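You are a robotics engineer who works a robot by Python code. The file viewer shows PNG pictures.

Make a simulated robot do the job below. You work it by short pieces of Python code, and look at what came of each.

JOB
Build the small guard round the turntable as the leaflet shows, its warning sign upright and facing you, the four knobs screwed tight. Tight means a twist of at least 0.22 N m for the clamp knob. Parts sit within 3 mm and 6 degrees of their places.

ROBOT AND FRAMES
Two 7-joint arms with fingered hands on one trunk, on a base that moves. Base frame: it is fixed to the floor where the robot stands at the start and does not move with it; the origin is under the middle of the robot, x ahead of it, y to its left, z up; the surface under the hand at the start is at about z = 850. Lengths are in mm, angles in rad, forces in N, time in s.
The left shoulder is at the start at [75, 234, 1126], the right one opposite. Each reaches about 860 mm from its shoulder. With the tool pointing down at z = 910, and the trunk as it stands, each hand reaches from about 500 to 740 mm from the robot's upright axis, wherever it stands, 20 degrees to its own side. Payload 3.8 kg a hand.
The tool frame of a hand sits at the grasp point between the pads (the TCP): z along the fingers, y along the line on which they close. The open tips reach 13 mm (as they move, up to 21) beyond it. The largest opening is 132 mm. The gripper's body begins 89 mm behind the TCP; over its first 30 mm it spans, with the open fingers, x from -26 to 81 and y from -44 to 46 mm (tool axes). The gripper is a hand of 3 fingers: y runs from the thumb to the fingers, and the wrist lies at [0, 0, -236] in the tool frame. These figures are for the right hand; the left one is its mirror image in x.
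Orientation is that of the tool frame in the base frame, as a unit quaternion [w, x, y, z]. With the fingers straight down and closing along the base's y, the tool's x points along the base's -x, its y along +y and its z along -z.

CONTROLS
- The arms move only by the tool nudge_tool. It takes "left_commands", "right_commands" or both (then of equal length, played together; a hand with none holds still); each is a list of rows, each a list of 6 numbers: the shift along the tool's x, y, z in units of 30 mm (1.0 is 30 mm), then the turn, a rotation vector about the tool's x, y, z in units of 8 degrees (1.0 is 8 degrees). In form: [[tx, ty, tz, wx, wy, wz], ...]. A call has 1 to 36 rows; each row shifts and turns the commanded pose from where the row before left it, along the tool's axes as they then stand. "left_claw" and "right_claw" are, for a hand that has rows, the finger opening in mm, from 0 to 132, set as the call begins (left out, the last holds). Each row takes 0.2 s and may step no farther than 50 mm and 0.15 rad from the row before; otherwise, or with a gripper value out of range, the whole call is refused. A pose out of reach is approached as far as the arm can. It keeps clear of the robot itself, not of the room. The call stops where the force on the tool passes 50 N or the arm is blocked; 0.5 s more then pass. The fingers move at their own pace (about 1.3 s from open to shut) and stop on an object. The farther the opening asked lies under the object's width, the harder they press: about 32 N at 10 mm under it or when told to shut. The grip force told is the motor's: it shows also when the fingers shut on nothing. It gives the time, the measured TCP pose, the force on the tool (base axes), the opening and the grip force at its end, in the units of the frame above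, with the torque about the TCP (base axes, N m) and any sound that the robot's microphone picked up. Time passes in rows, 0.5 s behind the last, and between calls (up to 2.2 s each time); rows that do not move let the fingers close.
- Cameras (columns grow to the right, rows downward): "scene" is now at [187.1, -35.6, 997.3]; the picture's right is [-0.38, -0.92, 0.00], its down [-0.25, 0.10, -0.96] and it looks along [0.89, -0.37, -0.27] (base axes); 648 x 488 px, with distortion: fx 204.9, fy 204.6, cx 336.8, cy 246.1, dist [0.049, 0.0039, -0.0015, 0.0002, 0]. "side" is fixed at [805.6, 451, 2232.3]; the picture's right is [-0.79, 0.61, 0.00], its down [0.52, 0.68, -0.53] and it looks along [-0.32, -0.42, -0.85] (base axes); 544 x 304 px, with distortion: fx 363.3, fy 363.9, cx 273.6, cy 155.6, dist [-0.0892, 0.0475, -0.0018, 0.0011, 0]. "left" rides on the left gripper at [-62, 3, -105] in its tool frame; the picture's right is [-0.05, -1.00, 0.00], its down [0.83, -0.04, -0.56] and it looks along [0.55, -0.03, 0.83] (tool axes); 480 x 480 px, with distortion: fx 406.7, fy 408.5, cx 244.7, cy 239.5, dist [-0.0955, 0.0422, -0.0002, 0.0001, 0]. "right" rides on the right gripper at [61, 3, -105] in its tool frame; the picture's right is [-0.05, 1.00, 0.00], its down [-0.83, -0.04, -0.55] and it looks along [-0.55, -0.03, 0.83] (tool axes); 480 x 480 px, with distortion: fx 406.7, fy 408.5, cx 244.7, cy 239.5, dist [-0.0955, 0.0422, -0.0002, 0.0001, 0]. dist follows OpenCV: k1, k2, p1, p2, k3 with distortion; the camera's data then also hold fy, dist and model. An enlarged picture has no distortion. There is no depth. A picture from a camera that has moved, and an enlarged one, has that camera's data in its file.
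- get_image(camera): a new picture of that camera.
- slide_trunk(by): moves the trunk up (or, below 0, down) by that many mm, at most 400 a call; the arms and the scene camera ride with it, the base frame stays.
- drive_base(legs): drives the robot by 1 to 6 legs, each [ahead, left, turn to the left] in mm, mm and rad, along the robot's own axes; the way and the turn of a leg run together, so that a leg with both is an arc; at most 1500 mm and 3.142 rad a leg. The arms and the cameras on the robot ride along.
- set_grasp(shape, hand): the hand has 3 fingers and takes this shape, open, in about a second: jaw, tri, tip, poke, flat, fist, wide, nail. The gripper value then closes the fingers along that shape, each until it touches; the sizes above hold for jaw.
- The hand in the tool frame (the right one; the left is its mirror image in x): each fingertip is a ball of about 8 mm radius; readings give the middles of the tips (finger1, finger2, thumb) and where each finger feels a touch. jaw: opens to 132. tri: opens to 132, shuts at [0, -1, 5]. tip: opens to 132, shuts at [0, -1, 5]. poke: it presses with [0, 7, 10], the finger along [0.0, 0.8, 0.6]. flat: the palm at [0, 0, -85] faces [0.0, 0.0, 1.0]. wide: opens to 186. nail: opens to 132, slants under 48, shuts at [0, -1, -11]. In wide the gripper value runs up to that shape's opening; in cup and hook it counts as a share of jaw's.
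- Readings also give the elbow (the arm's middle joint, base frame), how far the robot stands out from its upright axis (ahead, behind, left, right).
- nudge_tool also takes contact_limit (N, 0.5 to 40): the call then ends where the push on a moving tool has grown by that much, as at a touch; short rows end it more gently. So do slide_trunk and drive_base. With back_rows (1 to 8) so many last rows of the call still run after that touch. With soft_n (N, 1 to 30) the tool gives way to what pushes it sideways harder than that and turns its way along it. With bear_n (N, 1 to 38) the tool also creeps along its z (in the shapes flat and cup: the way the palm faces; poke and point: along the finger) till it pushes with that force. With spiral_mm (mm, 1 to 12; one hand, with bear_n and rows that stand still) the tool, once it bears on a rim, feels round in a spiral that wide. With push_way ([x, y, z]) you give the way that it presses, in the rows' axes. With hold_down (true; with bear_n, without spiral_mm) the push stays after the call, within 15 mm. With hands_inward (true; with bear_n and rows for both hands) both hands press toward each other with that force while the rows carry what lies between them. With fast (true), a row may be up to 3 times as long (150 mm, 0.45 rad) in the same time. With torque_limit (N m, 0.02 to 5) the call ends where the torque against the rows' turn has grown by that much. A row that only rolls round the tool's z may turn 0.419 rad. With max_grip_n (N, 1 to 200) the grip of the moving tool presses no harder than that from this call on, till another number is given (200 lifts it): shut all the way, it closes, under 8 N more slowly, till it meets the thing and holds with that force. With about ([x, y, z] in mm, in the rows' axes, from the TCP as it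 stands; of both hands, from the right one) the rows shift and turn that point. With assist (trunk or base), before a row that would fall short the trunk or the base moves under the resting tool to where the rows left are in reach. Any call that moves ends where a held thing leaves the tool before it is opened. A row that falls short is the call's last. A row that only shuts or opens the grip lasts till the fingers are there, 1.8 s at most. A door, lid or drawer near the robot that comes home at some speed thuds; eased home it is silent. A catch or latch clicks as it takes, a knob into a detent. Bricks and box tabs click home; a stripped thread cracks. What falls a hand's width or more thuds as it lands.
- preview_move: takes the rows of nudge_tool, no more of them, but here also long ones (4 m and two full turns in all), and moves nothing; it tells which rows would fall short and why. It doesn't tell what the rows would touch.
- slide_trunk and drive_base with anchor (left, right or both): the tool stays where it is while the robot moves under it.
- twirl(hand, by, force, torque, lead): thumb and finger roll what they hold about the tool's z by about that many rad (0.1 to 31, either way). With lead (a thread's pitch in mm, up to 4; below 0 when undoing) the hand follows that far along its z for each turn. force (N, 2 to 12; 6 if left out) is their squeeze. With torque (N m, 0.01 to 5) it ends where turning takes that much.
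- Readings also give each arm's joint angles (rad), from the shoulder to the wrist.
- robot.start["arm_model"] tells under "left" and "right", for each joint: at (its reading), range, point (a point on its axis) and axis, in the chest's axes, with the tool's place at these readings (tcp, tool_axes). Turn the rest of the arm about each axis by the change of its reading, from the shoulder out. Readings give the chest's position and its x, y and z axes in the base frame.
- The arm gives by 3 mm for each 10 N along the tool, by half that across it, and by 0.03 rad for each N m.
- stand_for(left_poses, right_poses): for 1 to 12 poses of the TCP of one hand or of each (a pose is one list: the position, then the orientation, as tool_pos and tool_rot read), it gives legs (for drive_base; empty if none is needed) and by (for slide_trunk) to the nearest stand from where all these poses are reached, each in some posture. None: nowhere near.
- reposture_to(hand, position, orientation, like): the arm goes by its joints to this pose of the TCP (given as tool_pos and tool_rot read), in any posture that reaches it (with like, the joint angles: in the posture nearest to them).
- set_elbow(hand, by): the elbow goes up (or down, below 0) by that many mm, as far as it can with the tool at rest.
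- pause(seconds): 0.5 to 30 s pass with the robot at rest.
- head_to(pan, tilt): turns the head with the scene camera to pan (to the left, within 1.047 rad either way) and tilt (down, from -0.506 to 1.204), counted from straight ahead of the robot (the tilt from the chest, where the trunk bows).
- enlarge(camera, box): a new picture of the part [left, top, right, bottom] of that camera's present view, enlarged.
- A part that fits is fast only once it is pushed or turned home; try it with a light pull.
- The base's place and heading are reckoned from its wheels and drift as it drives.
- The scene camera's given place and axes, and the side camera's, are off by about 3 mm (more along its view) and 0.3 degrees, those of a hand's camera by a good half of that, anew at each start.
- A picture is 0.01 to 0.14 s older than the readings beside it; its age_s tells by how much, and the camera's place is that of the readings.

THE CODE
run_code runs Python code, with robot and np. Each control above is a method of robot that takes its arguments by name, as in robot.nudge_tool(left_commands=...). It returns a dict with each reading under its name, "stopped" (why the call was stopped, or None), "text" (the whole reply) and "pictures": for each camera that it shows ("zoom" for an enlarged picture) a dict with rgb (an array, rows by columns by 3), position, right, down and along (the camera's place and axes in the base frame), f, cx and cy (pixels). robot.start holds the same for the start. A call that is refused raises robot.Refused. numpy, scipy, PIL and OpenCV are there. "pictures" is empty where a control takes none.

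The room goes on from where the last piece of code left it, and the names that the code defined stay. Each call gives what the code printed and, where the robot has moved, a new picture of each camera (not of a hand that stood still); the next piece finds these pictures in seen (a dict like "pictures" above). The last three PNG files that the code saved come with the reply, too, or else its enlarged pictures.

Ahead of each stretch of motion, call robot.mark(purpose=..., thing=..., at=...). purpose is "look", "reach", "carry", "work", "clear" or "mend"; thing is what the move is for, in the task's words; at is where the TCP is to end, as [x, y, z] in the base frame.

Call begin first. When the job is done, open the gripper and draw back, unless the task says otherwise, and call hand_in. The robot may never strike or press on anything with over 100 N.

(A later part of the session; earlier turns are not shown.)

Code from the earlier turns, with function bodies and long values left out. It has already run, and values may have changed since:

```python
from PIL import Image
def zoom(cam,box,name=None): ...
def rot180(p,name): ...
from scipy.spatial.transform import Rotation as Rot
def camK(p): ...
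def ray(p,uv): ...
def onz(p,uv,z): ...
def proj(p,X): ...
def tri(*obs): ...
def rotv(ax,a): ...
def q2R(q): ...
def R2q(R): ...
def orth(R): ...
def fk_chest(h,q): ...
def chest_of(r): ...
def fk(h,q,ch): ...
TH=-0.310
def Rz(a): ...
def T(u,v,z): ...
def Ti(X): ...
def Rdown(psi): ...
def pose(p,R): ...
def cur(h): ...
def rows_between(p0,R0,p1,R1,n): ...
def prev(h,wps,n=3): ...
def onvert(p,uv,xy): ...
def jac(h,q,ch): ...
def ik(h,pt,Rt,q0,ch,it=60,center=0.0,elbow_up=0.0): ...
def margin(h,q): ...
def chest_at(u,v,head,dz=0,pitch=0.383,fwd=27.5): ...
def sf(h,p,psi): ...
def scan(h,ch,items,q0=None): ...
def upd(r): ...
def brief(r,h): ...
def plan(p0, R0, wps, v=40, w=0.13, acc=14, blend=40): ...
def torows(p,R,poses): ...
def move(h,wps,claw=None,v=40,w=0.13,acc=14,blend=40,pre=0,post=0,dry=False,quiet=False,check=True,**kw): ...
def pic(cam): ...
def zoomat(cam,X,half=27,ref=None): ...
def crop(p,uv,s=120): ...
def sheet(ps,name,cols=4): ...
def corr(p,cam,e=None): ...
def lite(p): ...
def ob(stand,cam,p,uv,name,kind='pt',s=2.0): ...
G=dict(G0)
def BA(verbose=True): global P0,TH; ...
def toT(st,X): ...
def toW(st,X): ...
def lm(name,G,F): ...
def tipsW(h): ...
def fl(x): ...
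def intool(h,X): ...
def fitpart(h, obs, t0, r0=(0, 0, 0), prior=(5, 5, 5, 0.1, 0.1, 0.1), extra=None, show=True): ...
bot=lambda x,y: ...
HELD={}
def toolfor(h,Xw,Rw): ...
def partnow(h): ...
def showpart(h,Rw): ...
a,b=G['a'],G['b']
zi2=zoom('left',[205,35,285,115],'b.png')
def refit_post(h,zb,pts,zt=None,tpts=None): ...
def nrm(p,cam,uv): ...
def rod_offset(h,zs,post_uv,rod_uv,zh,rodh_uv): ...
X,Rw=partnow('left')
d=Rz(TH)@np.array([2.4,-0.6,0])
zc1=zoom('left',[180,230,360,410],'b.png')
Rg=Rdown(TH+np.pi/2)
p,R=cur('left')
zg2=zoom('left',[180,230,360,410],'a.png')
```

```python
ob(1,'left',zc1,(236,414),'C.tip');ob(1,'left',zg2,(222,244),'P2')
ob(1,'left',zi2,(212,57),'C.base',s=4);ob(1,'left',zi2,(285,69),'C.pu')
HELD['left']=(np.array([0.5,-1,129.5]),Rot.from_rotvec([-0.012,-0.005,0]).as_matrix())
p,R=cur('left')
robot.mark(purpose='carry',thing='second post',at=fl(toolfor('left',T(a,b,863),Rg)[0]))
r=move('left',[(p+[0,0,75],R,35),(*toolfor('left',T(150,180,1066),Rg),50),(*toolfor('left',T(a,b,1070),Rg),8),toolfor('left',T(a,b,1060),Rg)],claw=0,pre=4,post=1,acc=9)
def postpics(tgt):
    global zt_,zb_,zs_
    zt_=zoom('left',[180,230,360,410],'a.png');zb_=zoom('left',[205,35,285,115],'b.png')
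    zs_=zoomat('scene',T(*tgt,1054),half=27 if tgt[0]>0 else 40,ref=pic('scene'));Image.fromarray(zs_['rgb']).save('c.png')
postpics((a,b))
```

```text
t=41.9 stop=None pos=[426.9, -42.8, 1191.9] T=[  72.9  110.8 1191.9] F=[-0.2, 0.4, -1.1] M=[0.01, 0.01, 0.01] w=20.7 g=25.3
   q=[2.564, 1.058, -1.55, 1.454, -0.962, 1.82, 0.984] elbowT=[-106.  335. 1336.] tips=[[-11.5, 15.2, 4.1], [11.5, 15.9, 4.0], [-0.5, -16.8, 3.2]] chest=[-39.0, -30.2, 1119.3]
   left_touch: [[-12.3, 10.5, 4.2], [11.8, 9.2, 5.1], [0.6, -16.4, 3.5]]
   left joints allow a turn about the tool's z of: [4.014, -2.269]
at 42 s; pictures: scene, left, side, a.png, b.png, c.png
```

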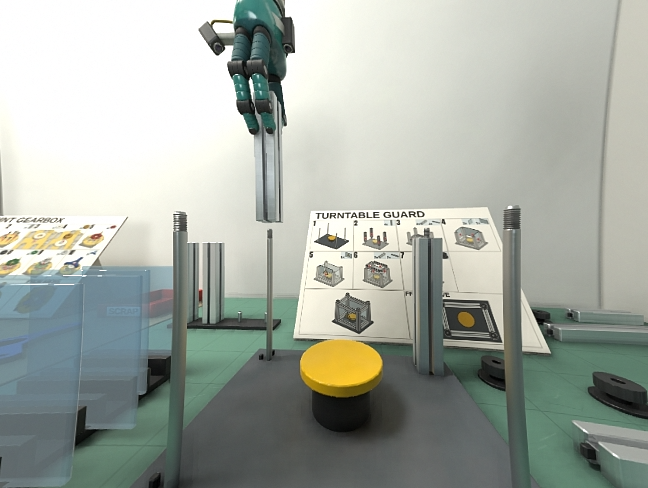

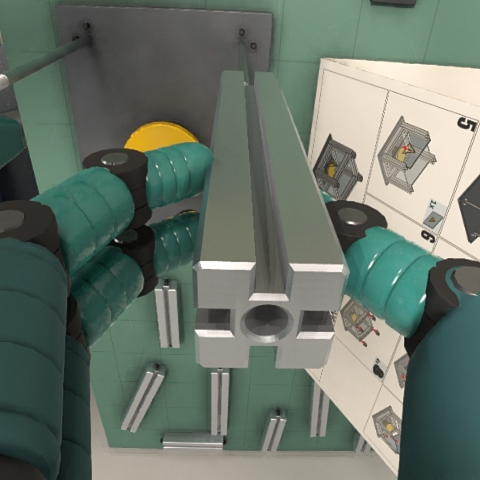

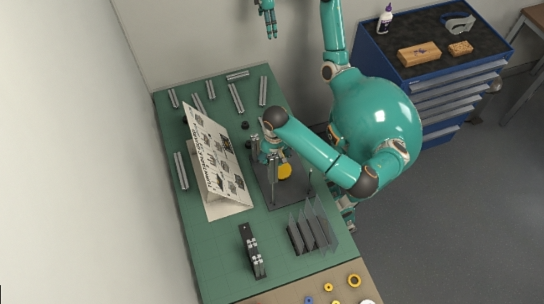

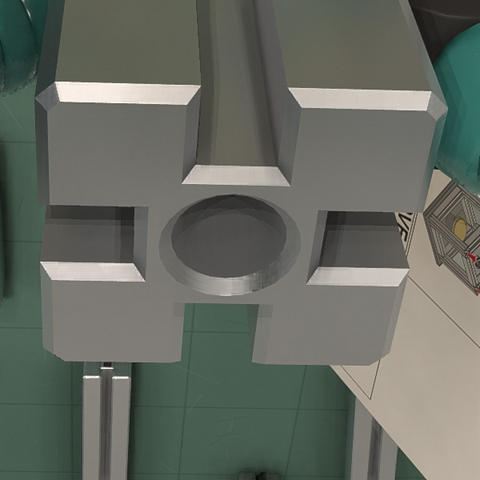

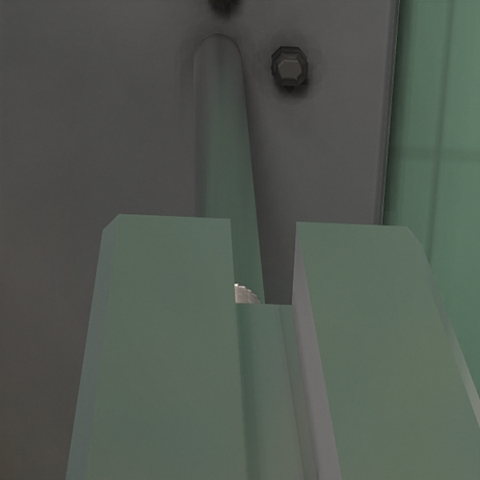

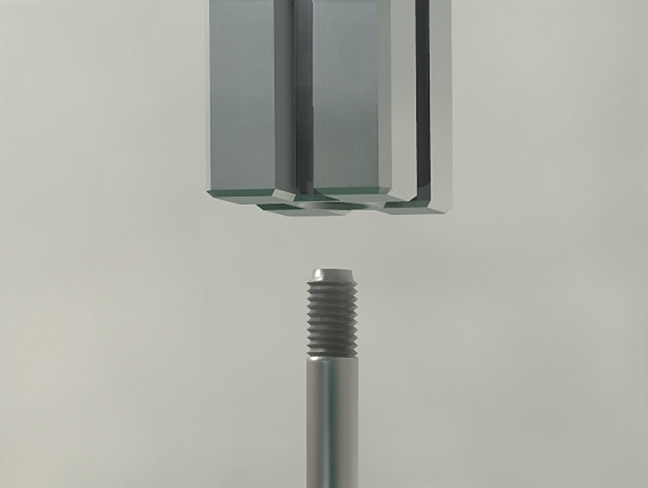

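```python
refit_post('left',zb_,[(119,213),(230,219),(296,222),(408,226)],zt_,[(55,82),(201,85),(288,88),(432,91),(229,245)])
showpart('left',Rg)
d=rod_offset('left',zs_,(329.5,206),(332,269),zb_,(219,57))
d=rod_offset('left',zs_,(329.5,206),(332,269),zb_,(227,200))
ob(1,'left',zb_,(219,58),'B.base',s=4);ob(1,'left',zb_,(290,70),'B.pu');ob(1,'scene',zs_,(332,270),'B.tip')
```

```text
t [  0.01  -4.83 -43.49] rot(mrad) [-12.57   1.61  -5.71] extra [] res [[-0.1, 0.0], [-0.0, -0.0], [0.1, -0.0], [0.0, 0.0], [0.0, -0.0], [-0.0, 0.0], [0.0, -0.0], [-0.0, 0.0], [0.0, 0.0]]
bottom in tool [  0.29  -2.64 130.6 ]
part T [  77.15  109.97 1061.34] rot err mrad (table axes) [-5.4  0.5  5.6]
gap 10.2 d1 0.37 d2 1.72 shift T [-1.61 -1.11] rod T [  75.54  108.86 1061.34]
gap 10.2 d1 0.37 d2 1.75 shift T [-1.63 -1.12] rod T [  75.52  108.85 1061.34]
at 42 s; pictures: none, as the robot has not moved
```

```python
def post_down(u,v):
    X,_=partnow('left')
    r=move('left',[(*toolfor('left',T(u,v,X[2]-2),Rg),1),(*toolfor('left',T(u,v,1035),Rg),1),toolfor('left',T(u,v,858),Rg)],v=8,acc=3,contact_limit=6)
    showpart('left',Rg)
    zz=zoomat('scene',T(u,v,870),half=35,ref=pic('scene'));Image.fromarray(zz['rgb']).save('a.png')
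post_down(75.3,109.0)
zc1=zoom('left',[180,230,360,410],'b.png')
```

```text
t=51.0 stop=stopped in row 28 (left hand): the force on the tool changed by as much as was asked; the commanded pose now lies on the row's line, as far along as the tool got pos=[424.9, -42.9, 992.9] T=[ 71.1 110.  992.9] F=[0.5, 0.1, 0.7] M=[0.02, -0.07, 0.01] w=20.7 g=25.1
   q=[2.307, 1.124, -1.679, 1.861, -1.176, 1.393, 1.134] elbowT=[ -79.  370. 1266.] tips=[[-11.5, 15.2, 4.1], [11.5, 15.9, 4.0], [-0.5, -16.8, 3.2]] chest=[-38.3, -30.7, 1116.3]
   left_touch: [[-12.2, 11.2, 3.9], [11.1, 11.5, 4.6], [0.3, -15.4, 3.9]]
   left joints allow a turn about the tool's z of: [4.189, -1.92]
   stopped in row 28 (left hand): the force on the tool changed by as much as was asked; the commanded pose now lies on the row's line, as far along as the tool got
part T [ 75.49 109.05 862.35] rot err mrad (table axes) [-6.5 -1.1 -4.4]
at 51 s; pictures: scene, left, side, a.png, b.png
```

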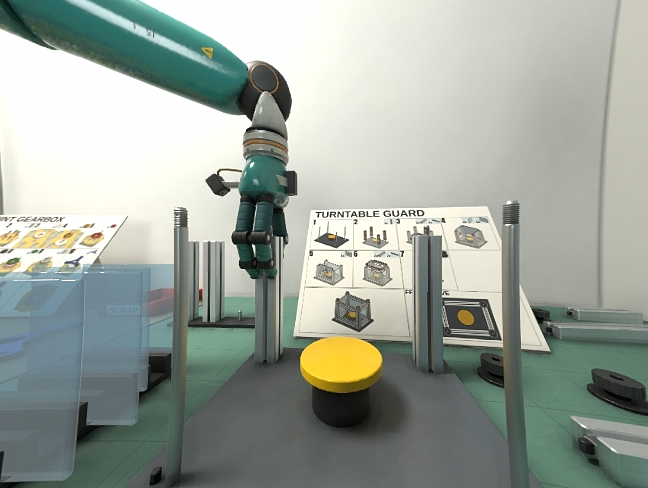

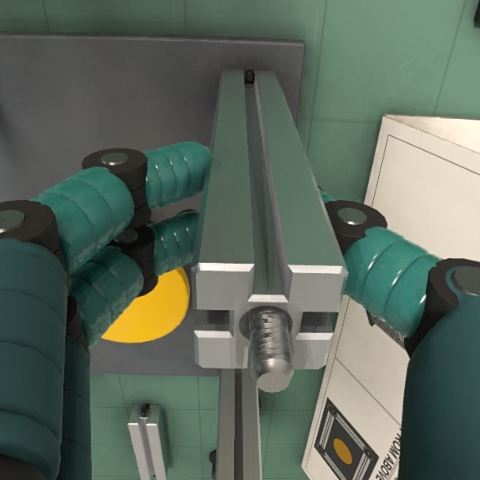

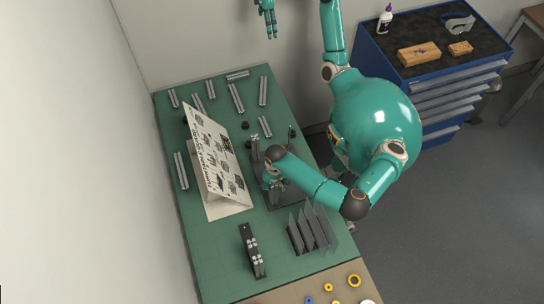

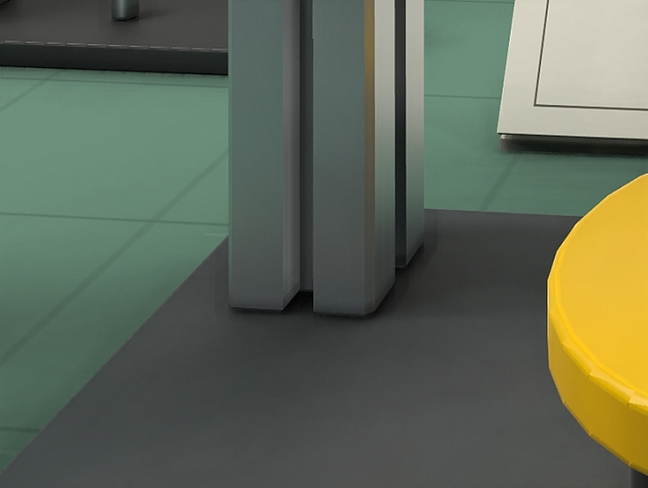

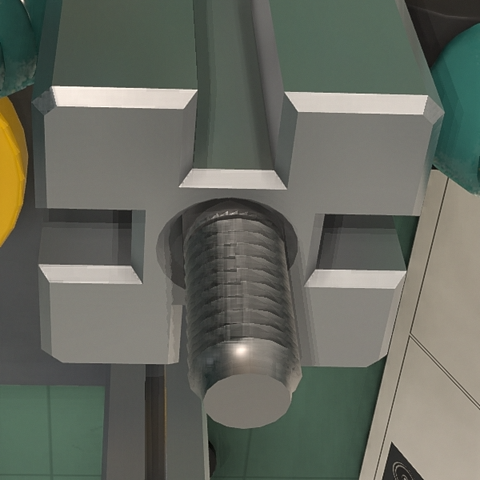

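```python
ob(1,'left',zc1,(247,401),'B.tip')
p,R=cur('left')
robot.mark(purpose='reach',thing='third post',at=fl(T(216.7,299,990)))
r=move('left',[(p+[0,0,92],Rg,25),(T(216.5,298.7,1082),Rg,25),(T(216.5,298.7,991),Rg)],claw=56,pre=1,post=1,acc=11)
zg2=zoom('left',[180,230,360,410],'a.png')
```

```text
t=56.2 stop=None pos=[622.4, 93.0, 990.2] T=[215.6 301.3 990.2] F=[0.4, 0.0, 0.1] M=[0.0, -0.01, -0.01] w=55.6 g=0.0
   q=[2.105, 1.138, -1.676, 1.105, -1.218, 1.545, 0.384] elbowT=[ -69.  387. 1225.] tips=[[-11.0, 35.7, 5.2], [11.3, 35.1, 4.2], [0.2, -36.7, 3.8]] chest=[-38.7, -28.9, 1120.7]
   left joints allow a turn about the tool's z of: [3.316, -2.618]
at 56 s; pictures: scene, left, side, a.png
```

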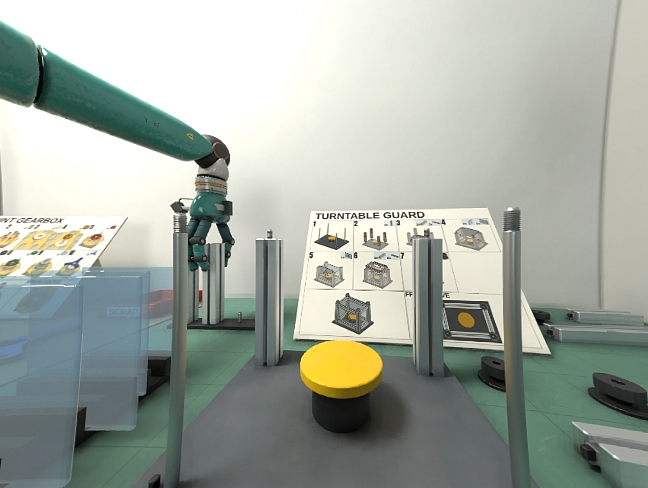

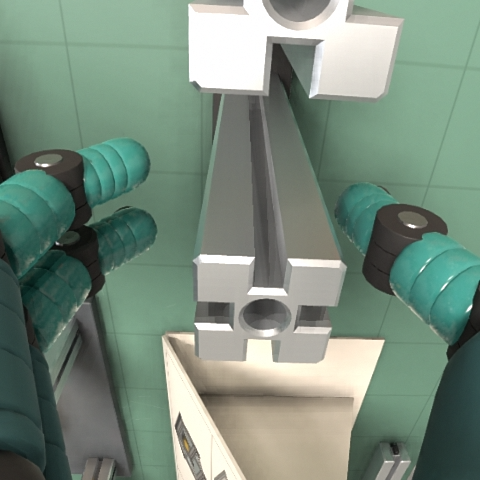

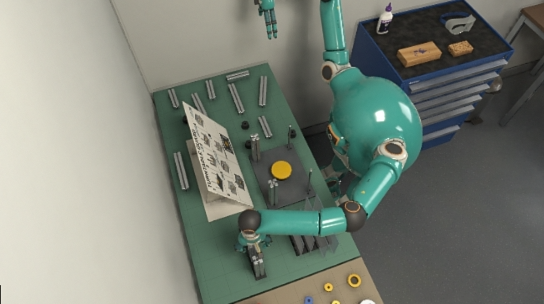

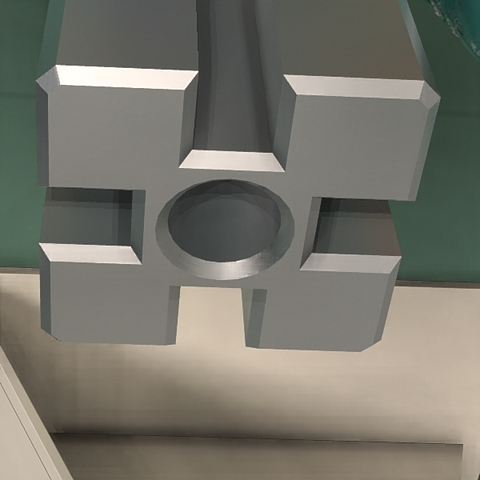

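```python
X=onz(corr(zg2,'left'),(225,230),1032.5);print(intool('left',X),Ti(X));ob(1,'left',zg2,(225,230),'P3')
HELD['left']=(np.array([0.5,-2,131.5]),Rot.from_rotvec([-0.012,0,0]).as_matrix())
p,R=cur('left')
robot.mark(purpose='carry',thing='third post',at=fl(toolfor('left',T(-a,-b,863),Rg)[0]))
r=move('left',[(p+[0,0,85],R,35),(*toolfor('left',T(160,240,1070),Rg),45),(*toolfor('left',T(-a,-b,1072),Rg),10),toolfor('left',T(-a,-b,1059),Rg)],claw=0,pre=4,post=1,acc=10)
postpics((-a,-b))
```

```text
[  1.27  -5.25 -42.3 ] [ 220.82  299.96 1032.5 ]
t=62.9 stop=None pos=[213.6, -207.1, 1190.2] T=[ -77.7 -112.4 1190.2] F=[0.6, 0.6, -1.1] M=[0.02, 0.0, 0.02] w=22.1 g=25.1
   q=[2.745, 0.588, -1.419, 1.482, -0.77, 1.669, 1.531] elbowT=[-111.  181. 1376.] tips=[[-11.6, 17.7, 4.4], [11.9, 17.4, 4.2], [-0.2, -17.4, 3.8]] chest=[-38.4, -29.0, 1115.6]
   left_touch: [[-11.0, 11.7, 3.7], [11.7, 11.9, 3.1], [-0.1, -15.2, 3.7]]
   left joints allow a turn about the tool's z of: [4.712, -1.571]
at 63 s; pictures: scene, left, side, a.png, b.png, c.png
```

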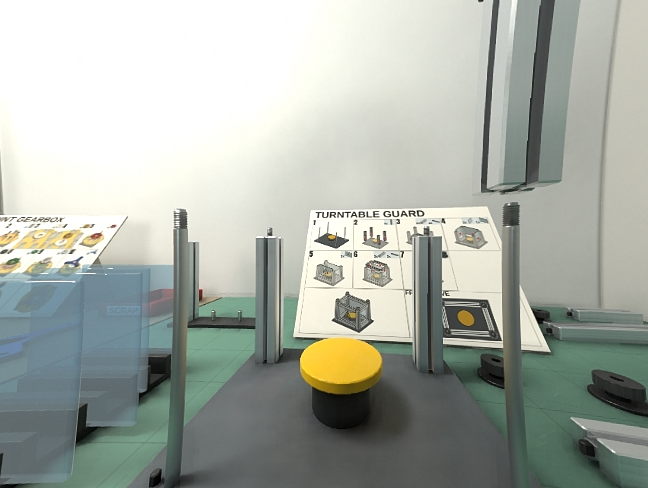

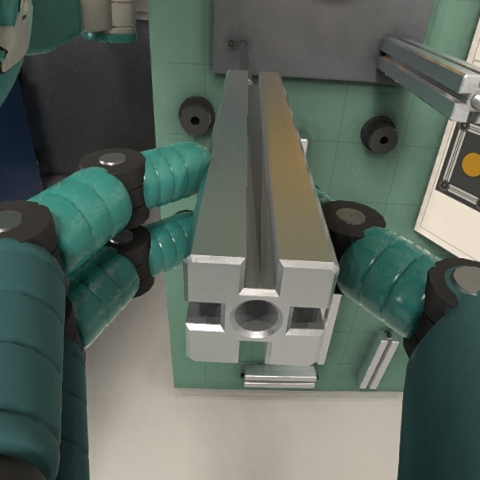

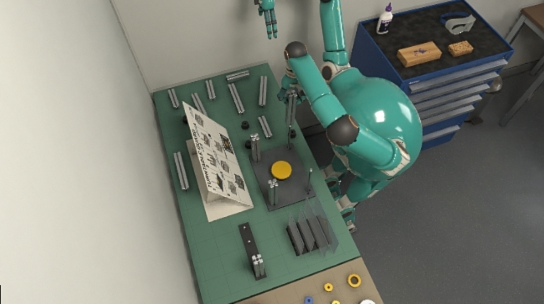

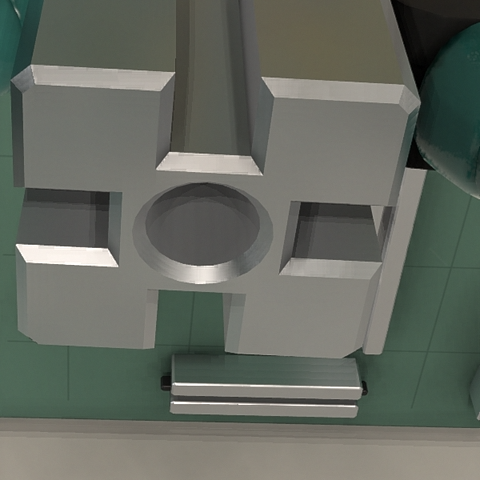

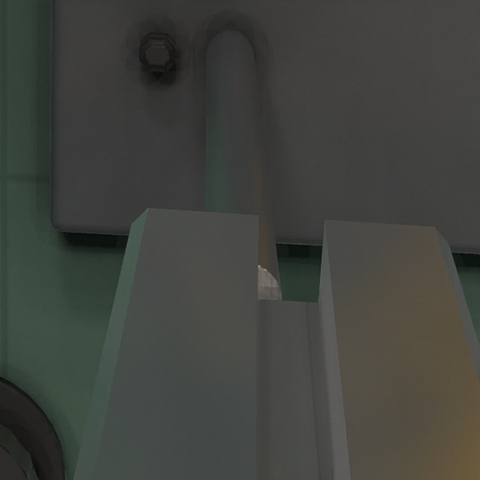

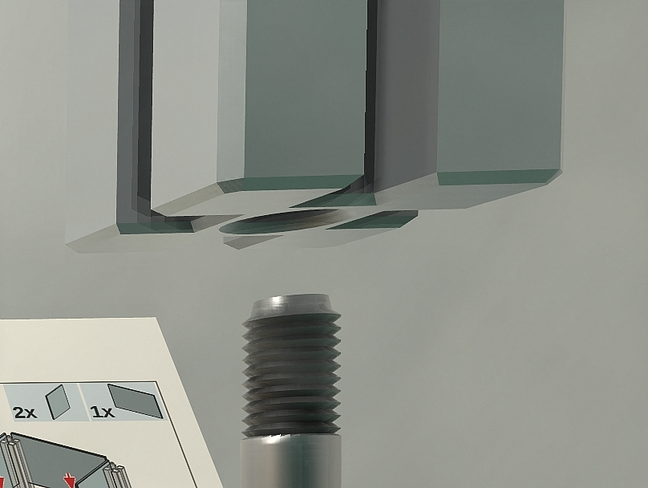

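```python
refit_post('left',zb_,[(148,208),(259,215),(325,220),(435,227)],zt_,[(32,65),(175,72),(262,77),(404,85),(203,232)])
showpart('left',Rg)
d=rod_offset('left',zs_,(289,220),(292,298),zb_,(231,55))
ob(1,'left',zb_,(231,55),'D.base',s=4);ob(1,'left',zb_,(157,55),'D.pu');ob(1,'scene',zs_,(292,298),'D.tip')
```

```text
t [  0.37  -3.22 -41.96] rot(mrad) [12.44 -1.2   8.46] extra [] res [[-0.1, -0.0], [-0.1, 0.0], [0.0, -0.0], [0.1, 0.0], [0.0, -0.0], [0.0, 0.0], [-0.0, 0.0], [-0.0, -0.0], [0.0, 0.0]]
bottom in tool [  0.17  -5.38 132.12]
part T [ -71.17 -112.42 1058.13] rot err mrad (table axes) [  2.6 -20.8  -6.9]
gap 8.2 d1 0.26 d2 2.99 shift T [-3.23  1.86] rod T [ -74.39 -110.56 1058.13]
at 63 s; pictures: none, as the robot has not moved
```

```python
def post_down(u,v):
    X,_=partnow('left')
    r=move('left',[(*toolfor('left',T(u,v,X[2]-1),Rg),1),(*toolfor('left',T(u,v,1035),Rg),1),toolfor('left',T(u,v,858),Rg)],v=8,acc=2,contact_limit=6)
    showpart('left',Rg)
    zz=zoomat('scene',T(u,v,870),half=45,ref=pic('scene'));Image.fromarray(zz['rgb']).save('a.png')
post_down(-74.5,-110.2)
zc1=zoom('left',[180,230,360,410],'b.png')
```

```text
t=72.1 stop=stopped in row 29 (left hand): the force on the tool changed by as much as was asked; the commanded pose now lies on the row's line, as far along as the tool got pos=[214.8, -204.3, 993.7] T=[ -77.4 -109.4  993.7] F=[0.5, -0.1, 0.4] M=[0.0, -0.03, -0.01] w=21.4 g=25.0
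   q=[2.517, 0.543, -1.597, 1.866, -1.026, 1.241, 1.723] elbowT=[ -57.  177. 1310.] tips=[[-11.6, 17.7, 4.4], [11.9, 17.4, 4.2], [-0.2, -17.4, 3.8]] chest=[-38.4, -28.9, 1115.2]
   left_touch: [[-11.1, 11.4, 3.9], [12.0, 12.3, 3.7], [-0.3, -14.5, 3.3]]
   left joints allow a turn about the tool's z of: [4.887, -1.571]
   stopped in row 29 (left hand): the force on the tool changed by as much as was asked; the commanded pose now lies on the row's line, as far along as the tool got
part T [ -73.49 -109.76  861.52] rot err mrad (table axes) [-0.6 -1.3  1.4]
at 72 s; pictures: scene, left, side, a.png, b.png
```

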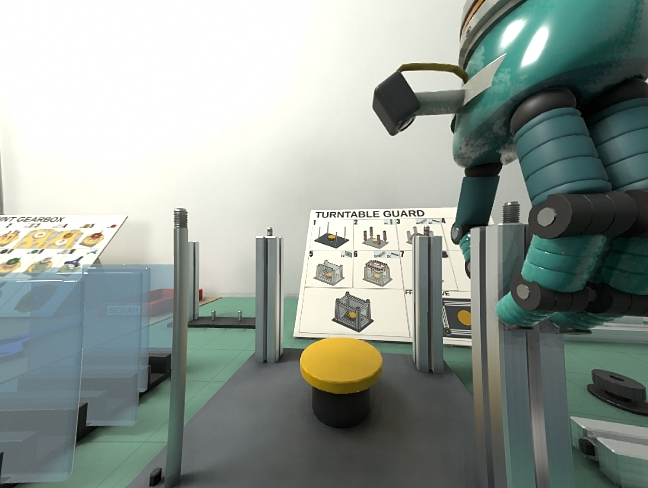

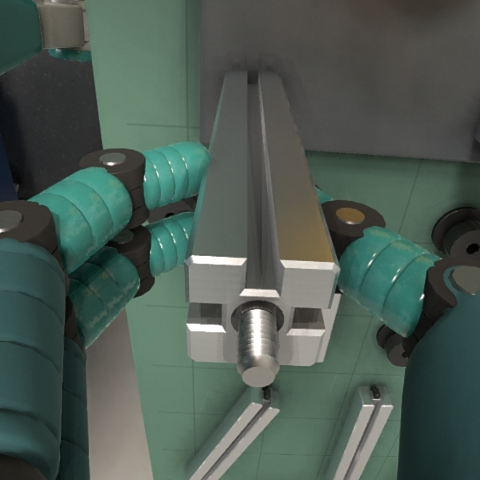

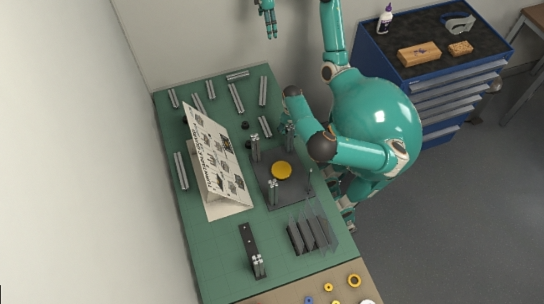

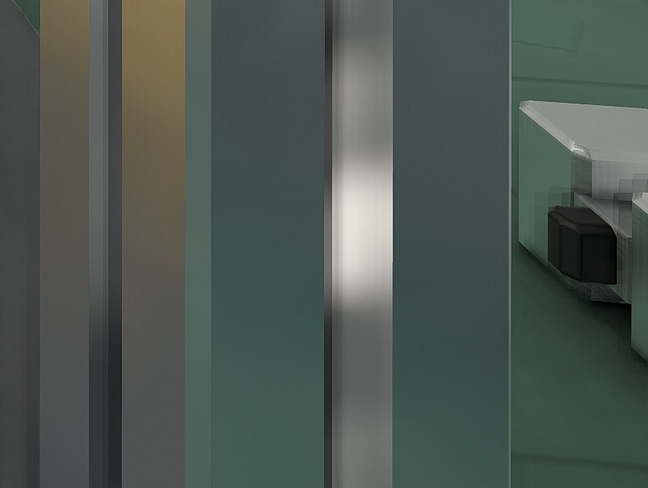

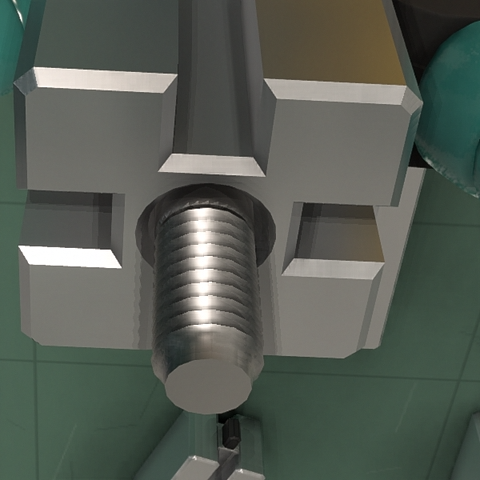

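```python
ob(1,'left',zc1,(209,386),'D.tip')
p,R=cur('left')
robot.mark(purpose='reach',thing='fourth post',at=fl(T(217.5,359.5,990)))
r=move('left',[(p+[0,0,94],Rg,25),(T(217.5,358.5,1085),Rg,25),(T(217.5,358.5,991),Rg)],claw=56,pre=1,post=1,acc=11)
zg2=zoom('left',[180,230,360,410],'a.png')
```

```text
t=78.8 stop=None pos=[642.9, 145.2, 990.8] T=[218.6 357.3 990.8] F=[0.2, 0.3, -0.2] M=[-0.01, -0.01, -0.01] w=56.6 g=0.0
   q=[2.072, 1.185, -1.641, 0.998, -1.244, 1.583, 0.23] elbowT=[ -76.  398. 1213.] tips=[[-11.9, 35.8, 5.2], [12.1, 36.3, 5.1], [-0.4, -38.5, 3.1]] chest=[-38.5, -28.9, 1115.8]
   left joints allow a turn about the tool's z of: [3.142, -2.793]
at 79 s; pictures: scene, left, side, a.png
```

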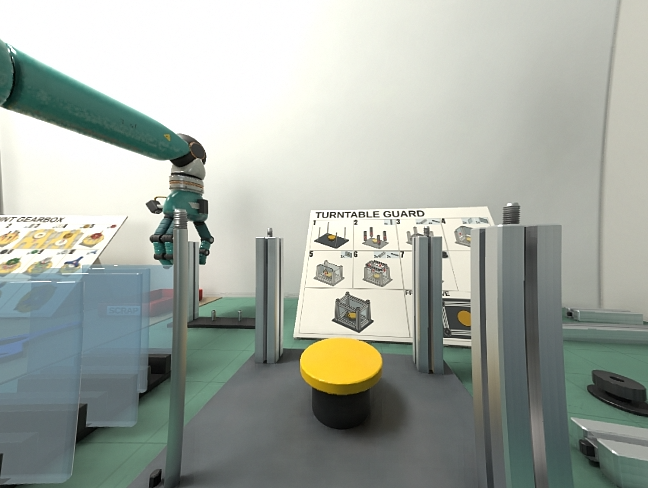

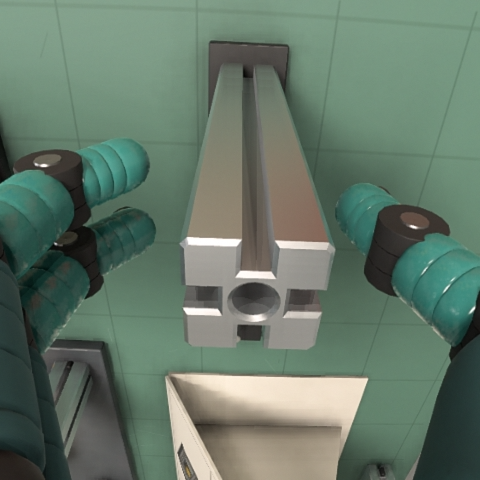

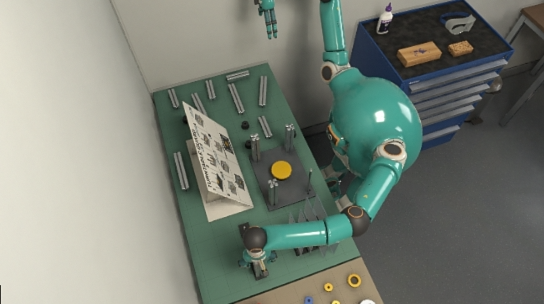

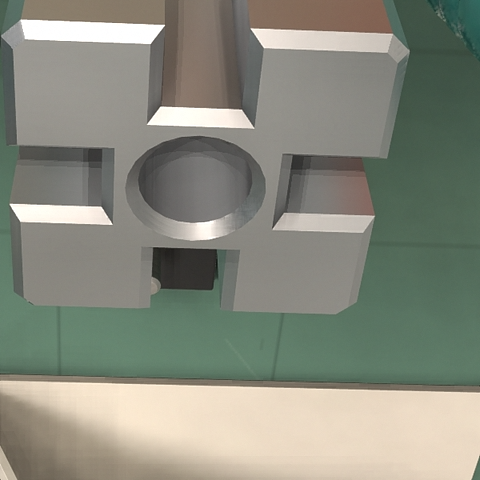

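```python
X=onz(corr(zg2,'left'),(196,188),1032.5);d=intool('left',X);print(d,Ti(X))
HELD['left']=(np.array([0.3,-3,132]),Rot.from_rotvec([-0.005,0,0]).as_matrix())
p,R=cur('left');p1=p+R@np.array([d[0]-0.2,d[1]+3.5,0])
robot.mark(purpose='carry',thing='fourth post',at=fl(toolfor('left',T(-a,b,863),Rg)[0]))
poses=[(p1,R)]*5+plan(p1,R,[(p1+[0,0,85],R,35),(*toolfor('left',T(120,280,1068),Rg),45),(*toolfor('left',T(-a,b,1072),Rg),10),toolfor('left',T(-a,b,1059),Rg)],acc=10)
def play(h,poses,claw=None,**kw):
    p,R=cur(h);rows=torows(p,R,poses);assert len(rows)<=36,len(rows)
    t=robot.preview_move(**{h+'_commands':rows})['text'].split('\n')[0];assert t.startswith('every row'),t
    A={h+'_commands':rows};A.update(kw)
    if claw is not None: A[h+'_claw']=claw
    r=upd(robot.nudge_tool(**A));brief(r,h);return r
r=play('left',poses+[poses[-1]],claw=0)
postpics((-a,b))
```

```text
[ -0.72  -0.34 -41.7 ] [ 219.    358.08 1032.5 ]
t=83.5 stop=None pos=[281.8, 4.6, 1198.8] T=[ -79.7  110.  1198.8] F=[2.0, 0.4, 19.6] M=[-0.03, -0.39, -0.02] w=22.6 g=24.9
   q=[2.735, 1.258, -1.456, 1.95, -0.735, 1.773, 1.353] elbowT=[-161.  384. 1353.] tips=[[-12.4, 15.0, 3.8], [11.8, 15.7, 3.2], [-0.7, -17.9, 3.1]] chest=[-38.9, -30.0, 1116.3]
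   left_touch: [[-11.8, 10.3, 3.3], [12.3, 11.4, 3.3], [-1.0, -17.7, 5.1]]
   left joints allow a turn about the tool's z of: [4.538, -1.745]
at 84 s; pictures: scene, left, side, a.png, b.png, c.png
```

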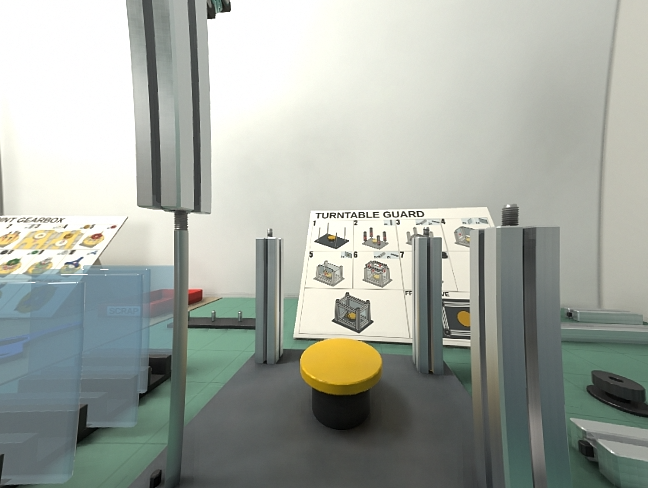

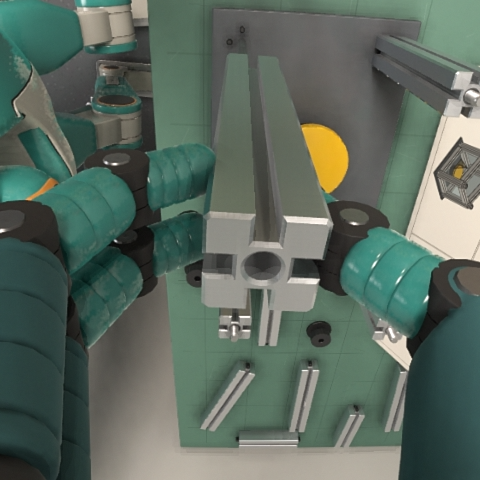

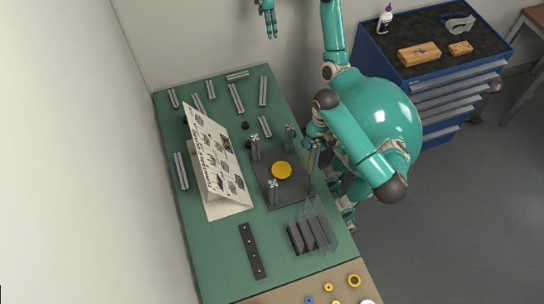

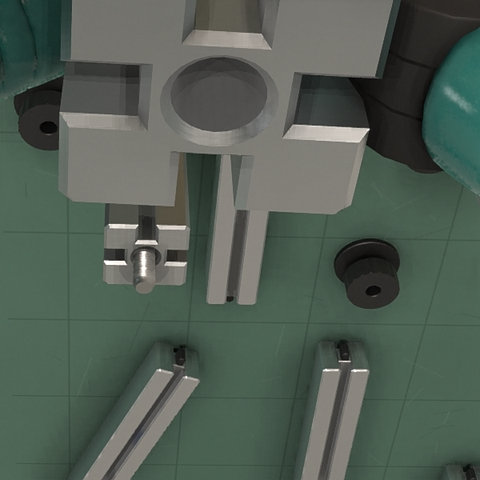

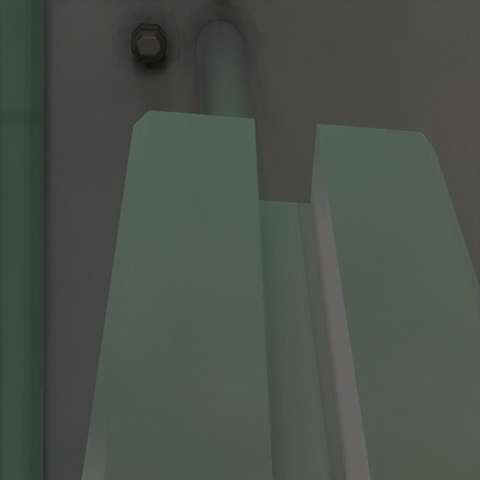

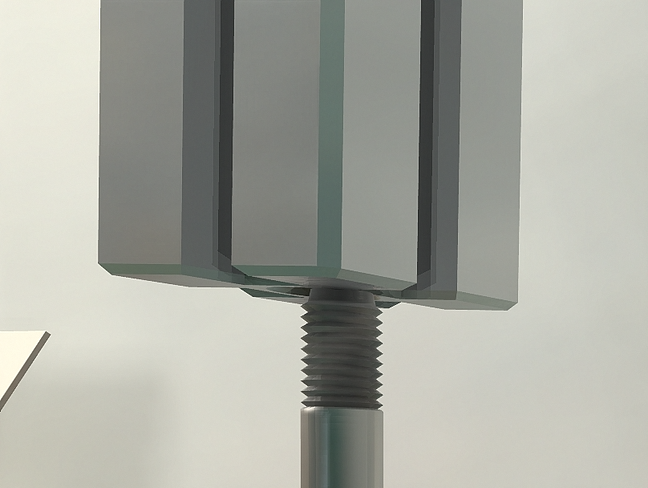

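```python
zt_=zoom('left',[180,170,360,350],'a.png')
```

```text
at 84 s; pictures: a.png
```

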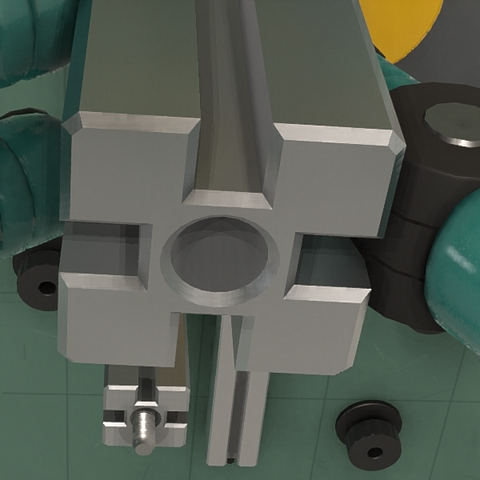

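```python
def refit_post(h,zb,pts,zt=None,tpts=None):
    obs=[(h,zb,uv,(x,y,173.1)) for uv,(x,y) in zip(pts,[(-15,13.6),(-15,3.15),(-15,-3.15),(-15,-13.6)])]
    if zt is not None:
        obs+=[(h,zt,uv,m) for uv,m in zip(tpts,[(-15,13.6,1),(-15,3.15,1),(-15,-3.15,1),(-15,-13.6,1),(0,0,0)])]
        tp,Rp,_=fitpart(h,obs,(0,-2.5,-35),prior=(20,20,30,.3,.3,.3))
    else:
        t,Rp=HELD[h];tp,Rp,_=fitpart(h,obs,t-Rp@[0,0,174.1],Rot.from_matrix(Rp).as_rotvec(),prior=(0.15,0.15,0.15,0.02,0.02,0.003))
    HELD[h]=(tp+Rp@[0,0,174.1],Rp);print('bottom in tool',HELD[h][0])
refit_post('left',zb_,[(150,110),(254,118),(318,124),(423,132)],zt_,[(79,111),(200,118),(273,123),(392,130),(219,262)])
showpart('left',Rg)
d=rod_offset('left',zs_,(305,288),(342,288),zb_,(221,44))
ob(1,'left',zb_,(221,44),'A.base',s=4);ob(1,'left',zb_,(148,46),'A.pu')
X,Rw=partnow('left');p,R=cur('left')
robot.mark(purpose='mend',thing='fourth post',at=fl(toolfor('left',T(-a,b,1057),Rg)[0]))
# the commanded pose lies about 7.5 mm under the measured one
pg,Rgg=toolfor('left',T(-74.5,109.6,1057+7.5),Rg)
r=move('left',[(p+[0,0,13],R,3),(pg,Rgg)],v=8,acc=4,post=1)
zt_=zoom('left',[180,170,360,350],'a.png');zb_=zoom('left',[205,25,285,105],'b.png')
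zs_=zoomat('scene',T(-a,b,1054),half=40,ref=pic('scene'));Image.fromarray(zs_['rgb']).save('c.png')
```

```text
t [  4.03  -4.55 -24.41] rot(mrad) [ -4.69 -36.67  25.78] extra [] res [[-0.1, -0.0], [0.1, 0.0], [0.0, -0.0], [0.0, 0.0], [-0.0, -0.0], [0.0, 0.0], [-0.0, -0.0], [0.0, 0.0], [0.0, -0.1]]
bottom in tool [ -2.36  -3.81 149.57]
part T [ -72.67  112.2  1049.34] rot err mrad (table axes) [ 36.1 -16.9 -25.5]
gap -0.4 d1 3.55 d2 2.55 shift T [-1.51 -6.11] rod T [ -74.17  106.09 1049.34]
t=84.7 stop=None pos=[286.1, 7.4, 1205.4] T=[ -76.5  114.  1205.4] F=[-0.4, -0.1, -1.6] M=[0.01, 0.02, 0.03] w=22.4 g=25.0
   q=[2.724, 1.276, -1.452, 1.918, -0.71, 1.785, 1.346] elbowT=[-165.  391. 1345.] tips=[[-11.8, 14.6, 2.1], [11.8, 15.7, 3.2], [-0.7, -17.9, 3.1]] chest=[-37.7, -29.5, 1115.9]
   left_touch: [[-11.3, 10.1, 3.7], [12.0, 9.0, 4.3], [-0.3, -18.3, 4.1]]
   left joints allow a turn about the tool's z of: [4.538, -1.745]
at 85 s; pictures: scene, left, side, a.png, b.png, c.png
```

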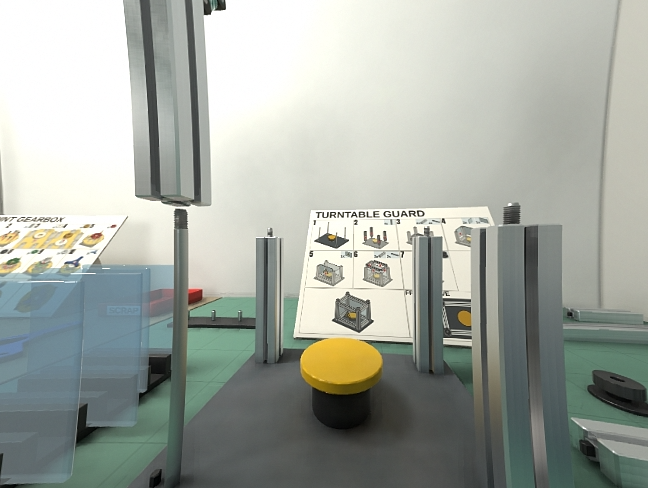

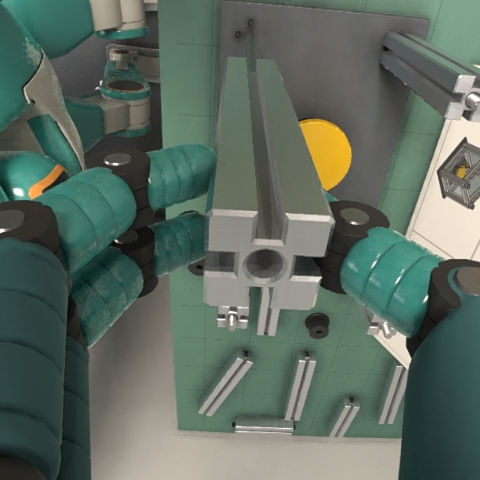

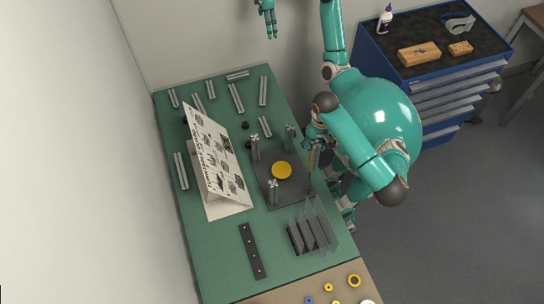

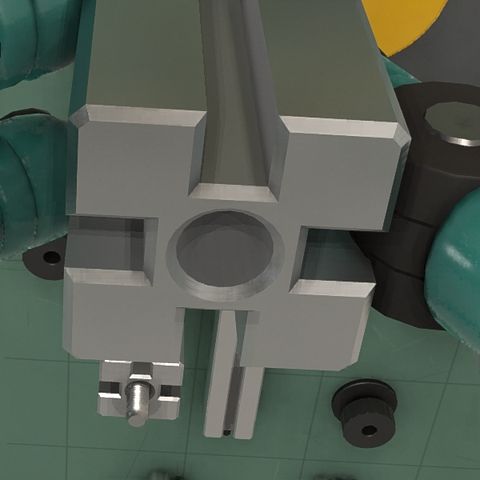

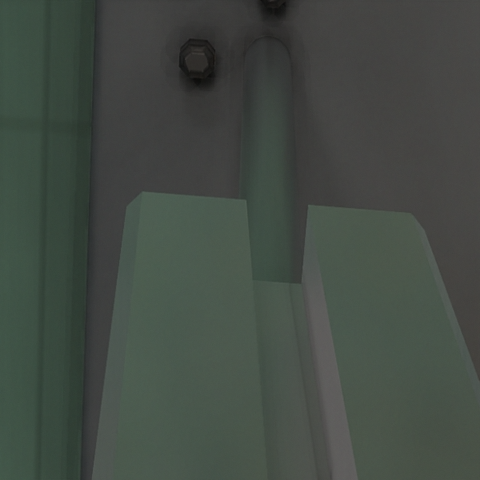

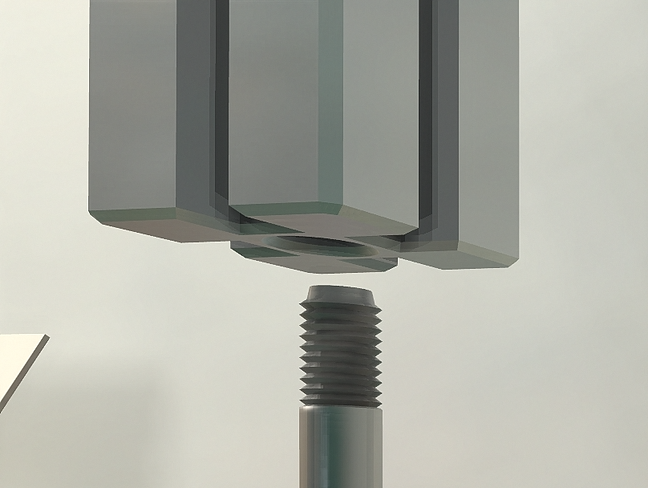

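```python
refit_post('left',zb_,[(142,191),(246,200),(309,205),(412,213)],zt_,[(86,104),(207,111),(280,116),(397,123),(224,256)])
showpart('left',Rg)
d=rod_offset('left',zs_,(322,245),(341,290),zb_,(268,61))
ob(1,'left',zb_,(268,61),'A.base',s=4);ob(1,'left',zb_,(197,62),'A.pu');ob(1,'scene',zs_,(341,291),'A.tip')
```

```text
t [  1.6   -3.93 -23.91] rot(mrad) [-11.01 -25.9   27.36] extra [] res [[-0.0, -0.0], [0.0, -0.0], [-0.0, -0.0], [0.0, 0.1], [-0.0, -0.0], [-0.0, 0.0], [-0.1, -0.0], [0.0, 0.0], [0.1, -0.1]]
bottom in tool [ -2.93  -2.07 150.13]
part T [ -75.97  111.74 1055.25] rot err mrad (table axes) [-8.9 20.9 -7.8]
gap 5.1 d1 1.79 d2 -0.7 shift T [ 0.86 -1.64] rod T [ -75.12  110.11 1055.25]
at 85 s; pictures: none, as the robot has not moved
```

```python
robot.mark(purpose='carry',thing='fourth post',at=fl(toolfor('left',T(-a,b,863),Rg)[0]))
post_down(-75.0,109.9)
zc1=zoom('left',[180,170,360,350],'b.png')
```

```text
t=93.6 stop=stopped in row 29 (left hand): the force on the tool changed by as much as was asked; the commanded pose now lies on the row's line, as far along as the tool got pos=[280.7, 4.0, 1012.2] T=[ -80.6  109.  1012.2] F=[0.5, -0.5, 0.1] M=[0.01, -0.12, 0.0] w=21.1 g=24.7
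   q=[2.492, 1.3, -1.644, 2.379, -1.065, 1.326, 1.522] elbowT=[-131.  406. 1298.] tips=[[-12.5, 15.6, 4.1], [11.8, 15.7, 3.2], [-0.7, -17.9, 3.1]] chest=[-37.6, -30.9, 1115.2]
   left_touch: [[-10.6, 9.7, 4.5], [11.6, 9.8, 4.4], [0.7, -18.0, 3.9]]
   left joints allow a turn about the tool's z of: [4.712, -1.571]
   stopped in row 29 (left hand): the force on the tool changed by as much as was asked; the commanded pose now lies on the row's line, as far along as the tool got
part T [-77.08 108.43 862.07] rot err mrad (table axes) [1.6 1.4 2.5]
at 94 s; pictures: scene, left, side, a.png, b.png
```

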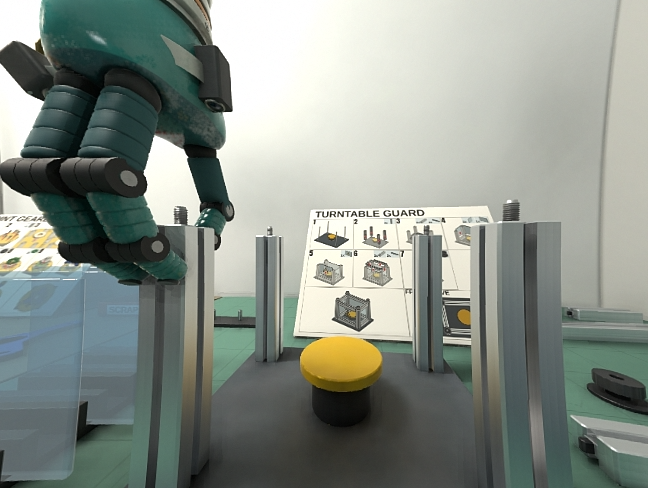

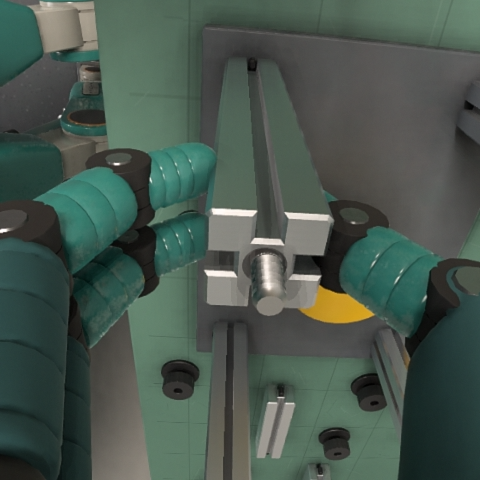

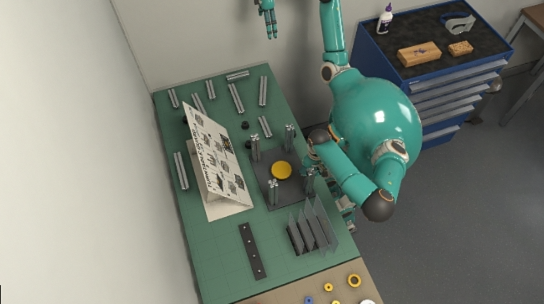

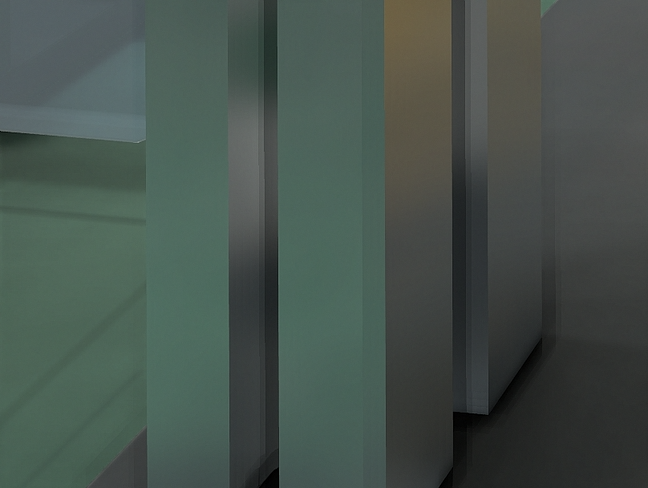

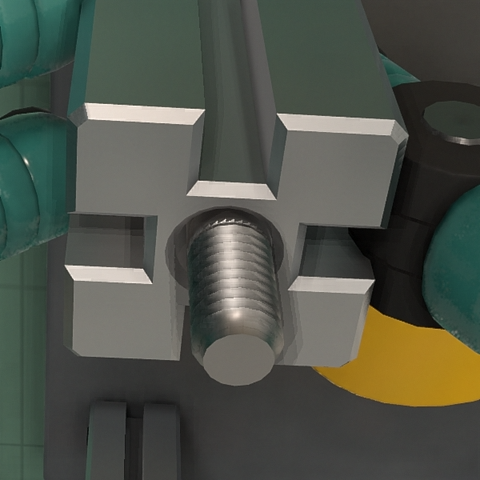

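```python
ob(1,'left',zc1,(238,360),'A.tip');BA()
a,b=G['a'],G['b']
pl=pic('left');cl=corr(pl,'left')
def onplane_tool(h,c,uv,axis,val):
    p,R=cur(h);o,v=ray(c,uv);o=R.T@(o-p);v=R.T@v;return o+v*(val-o[axis])/v[axis]
for nm,uv,x in (('f dist',(118,160),-23),('f mid',(15,222),-23),('t dist',(354,215),-11),('t mid',(467,278),-11),('f dist edge',(83,165),-23),('t dist edge',(384,228),-11)):
    print(nm,onplane_tool('left',cl,uv,0,x))
zT=zoom('scene',[280,325,420,435],'a.png')
```

```text
{'a': 74.9, 'b': 109.8, 'zt': 1050.5, 'zs': 1036.3, 'zp': 862.8, 'pin': 11.9, 'zpin': 868.9}
scene [ 1.02 -0.72 -4.79] [-1.5   0.94 -0.02] +- [0.52 0.64 0.43]
left [-0.1   1.09  1.94] [-2.69  1.81  1.56] +- [0.39 0.46 0.61]
right [-0.81 -0.03  1.35] [-0.12 -1.4  -0.31] +- [1.01 0.88 1.74]
side [ 0.15  0.1  -1.53] [ 0.28  0.44 -1.29] +- [1.87 1.88 3.17]
stand 0 [ 323.5  -122.79] -0.3127 +- [0.44 0.39] 0.0016
stand 1 [ 322.63 -125.56] -0.3198 +- [0.37 0.4 ] 0.0008
P1 [ 220.24  179.95 1032.67] +- [0.39 0.42 0.74]
P2 [ 220.27  240.23 1032.49] +- [0.42 0.6  0.78]
P3 [ 221.36  300.71 1032.92] +- [0.44 0.61 0.79]
big residuals [(1, 'left', 'B.base', array([ 0.51, -0.94])), (1, 'left', 'C.base', array([ 0.14, -1.04])), (0, 'left', 'D.base', array([-1.04, -0.03])), (0, 'side', 'C.tip', array([-0.97, -0.99])), (0, 'side', 'P2', array([0.87, 1.03])), (0, 'side', 'P3', array([-0.45,  1.1 ])), (1, 'left', 'B.tip', array([-1.26,  0.64])), (1, 'left', 'A.base', array([-0.39, -1.02])), (1, 'left', 'A.pu', array([ 0.06, -1.06])), (1, 'left', 'A.base', array([0.04, 1.34])), (1, 'left', 'A.pu', array([0.24, 1.21])), (1, 'left', 'A.tip', array([1.47, 0.1 ]))]
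f dist [-23.    31.04 -18.14]
f mid [-23.    41.77 -45.89]
t dist [-11.   -25.58 -17.51]
t mid [-11.   -43.99 -41.13]
f dist edge [-23.    37.97 -21.55]
t dist edge [-11.   -31.62 -23.04]
at 94 s; pictures: a.png
```

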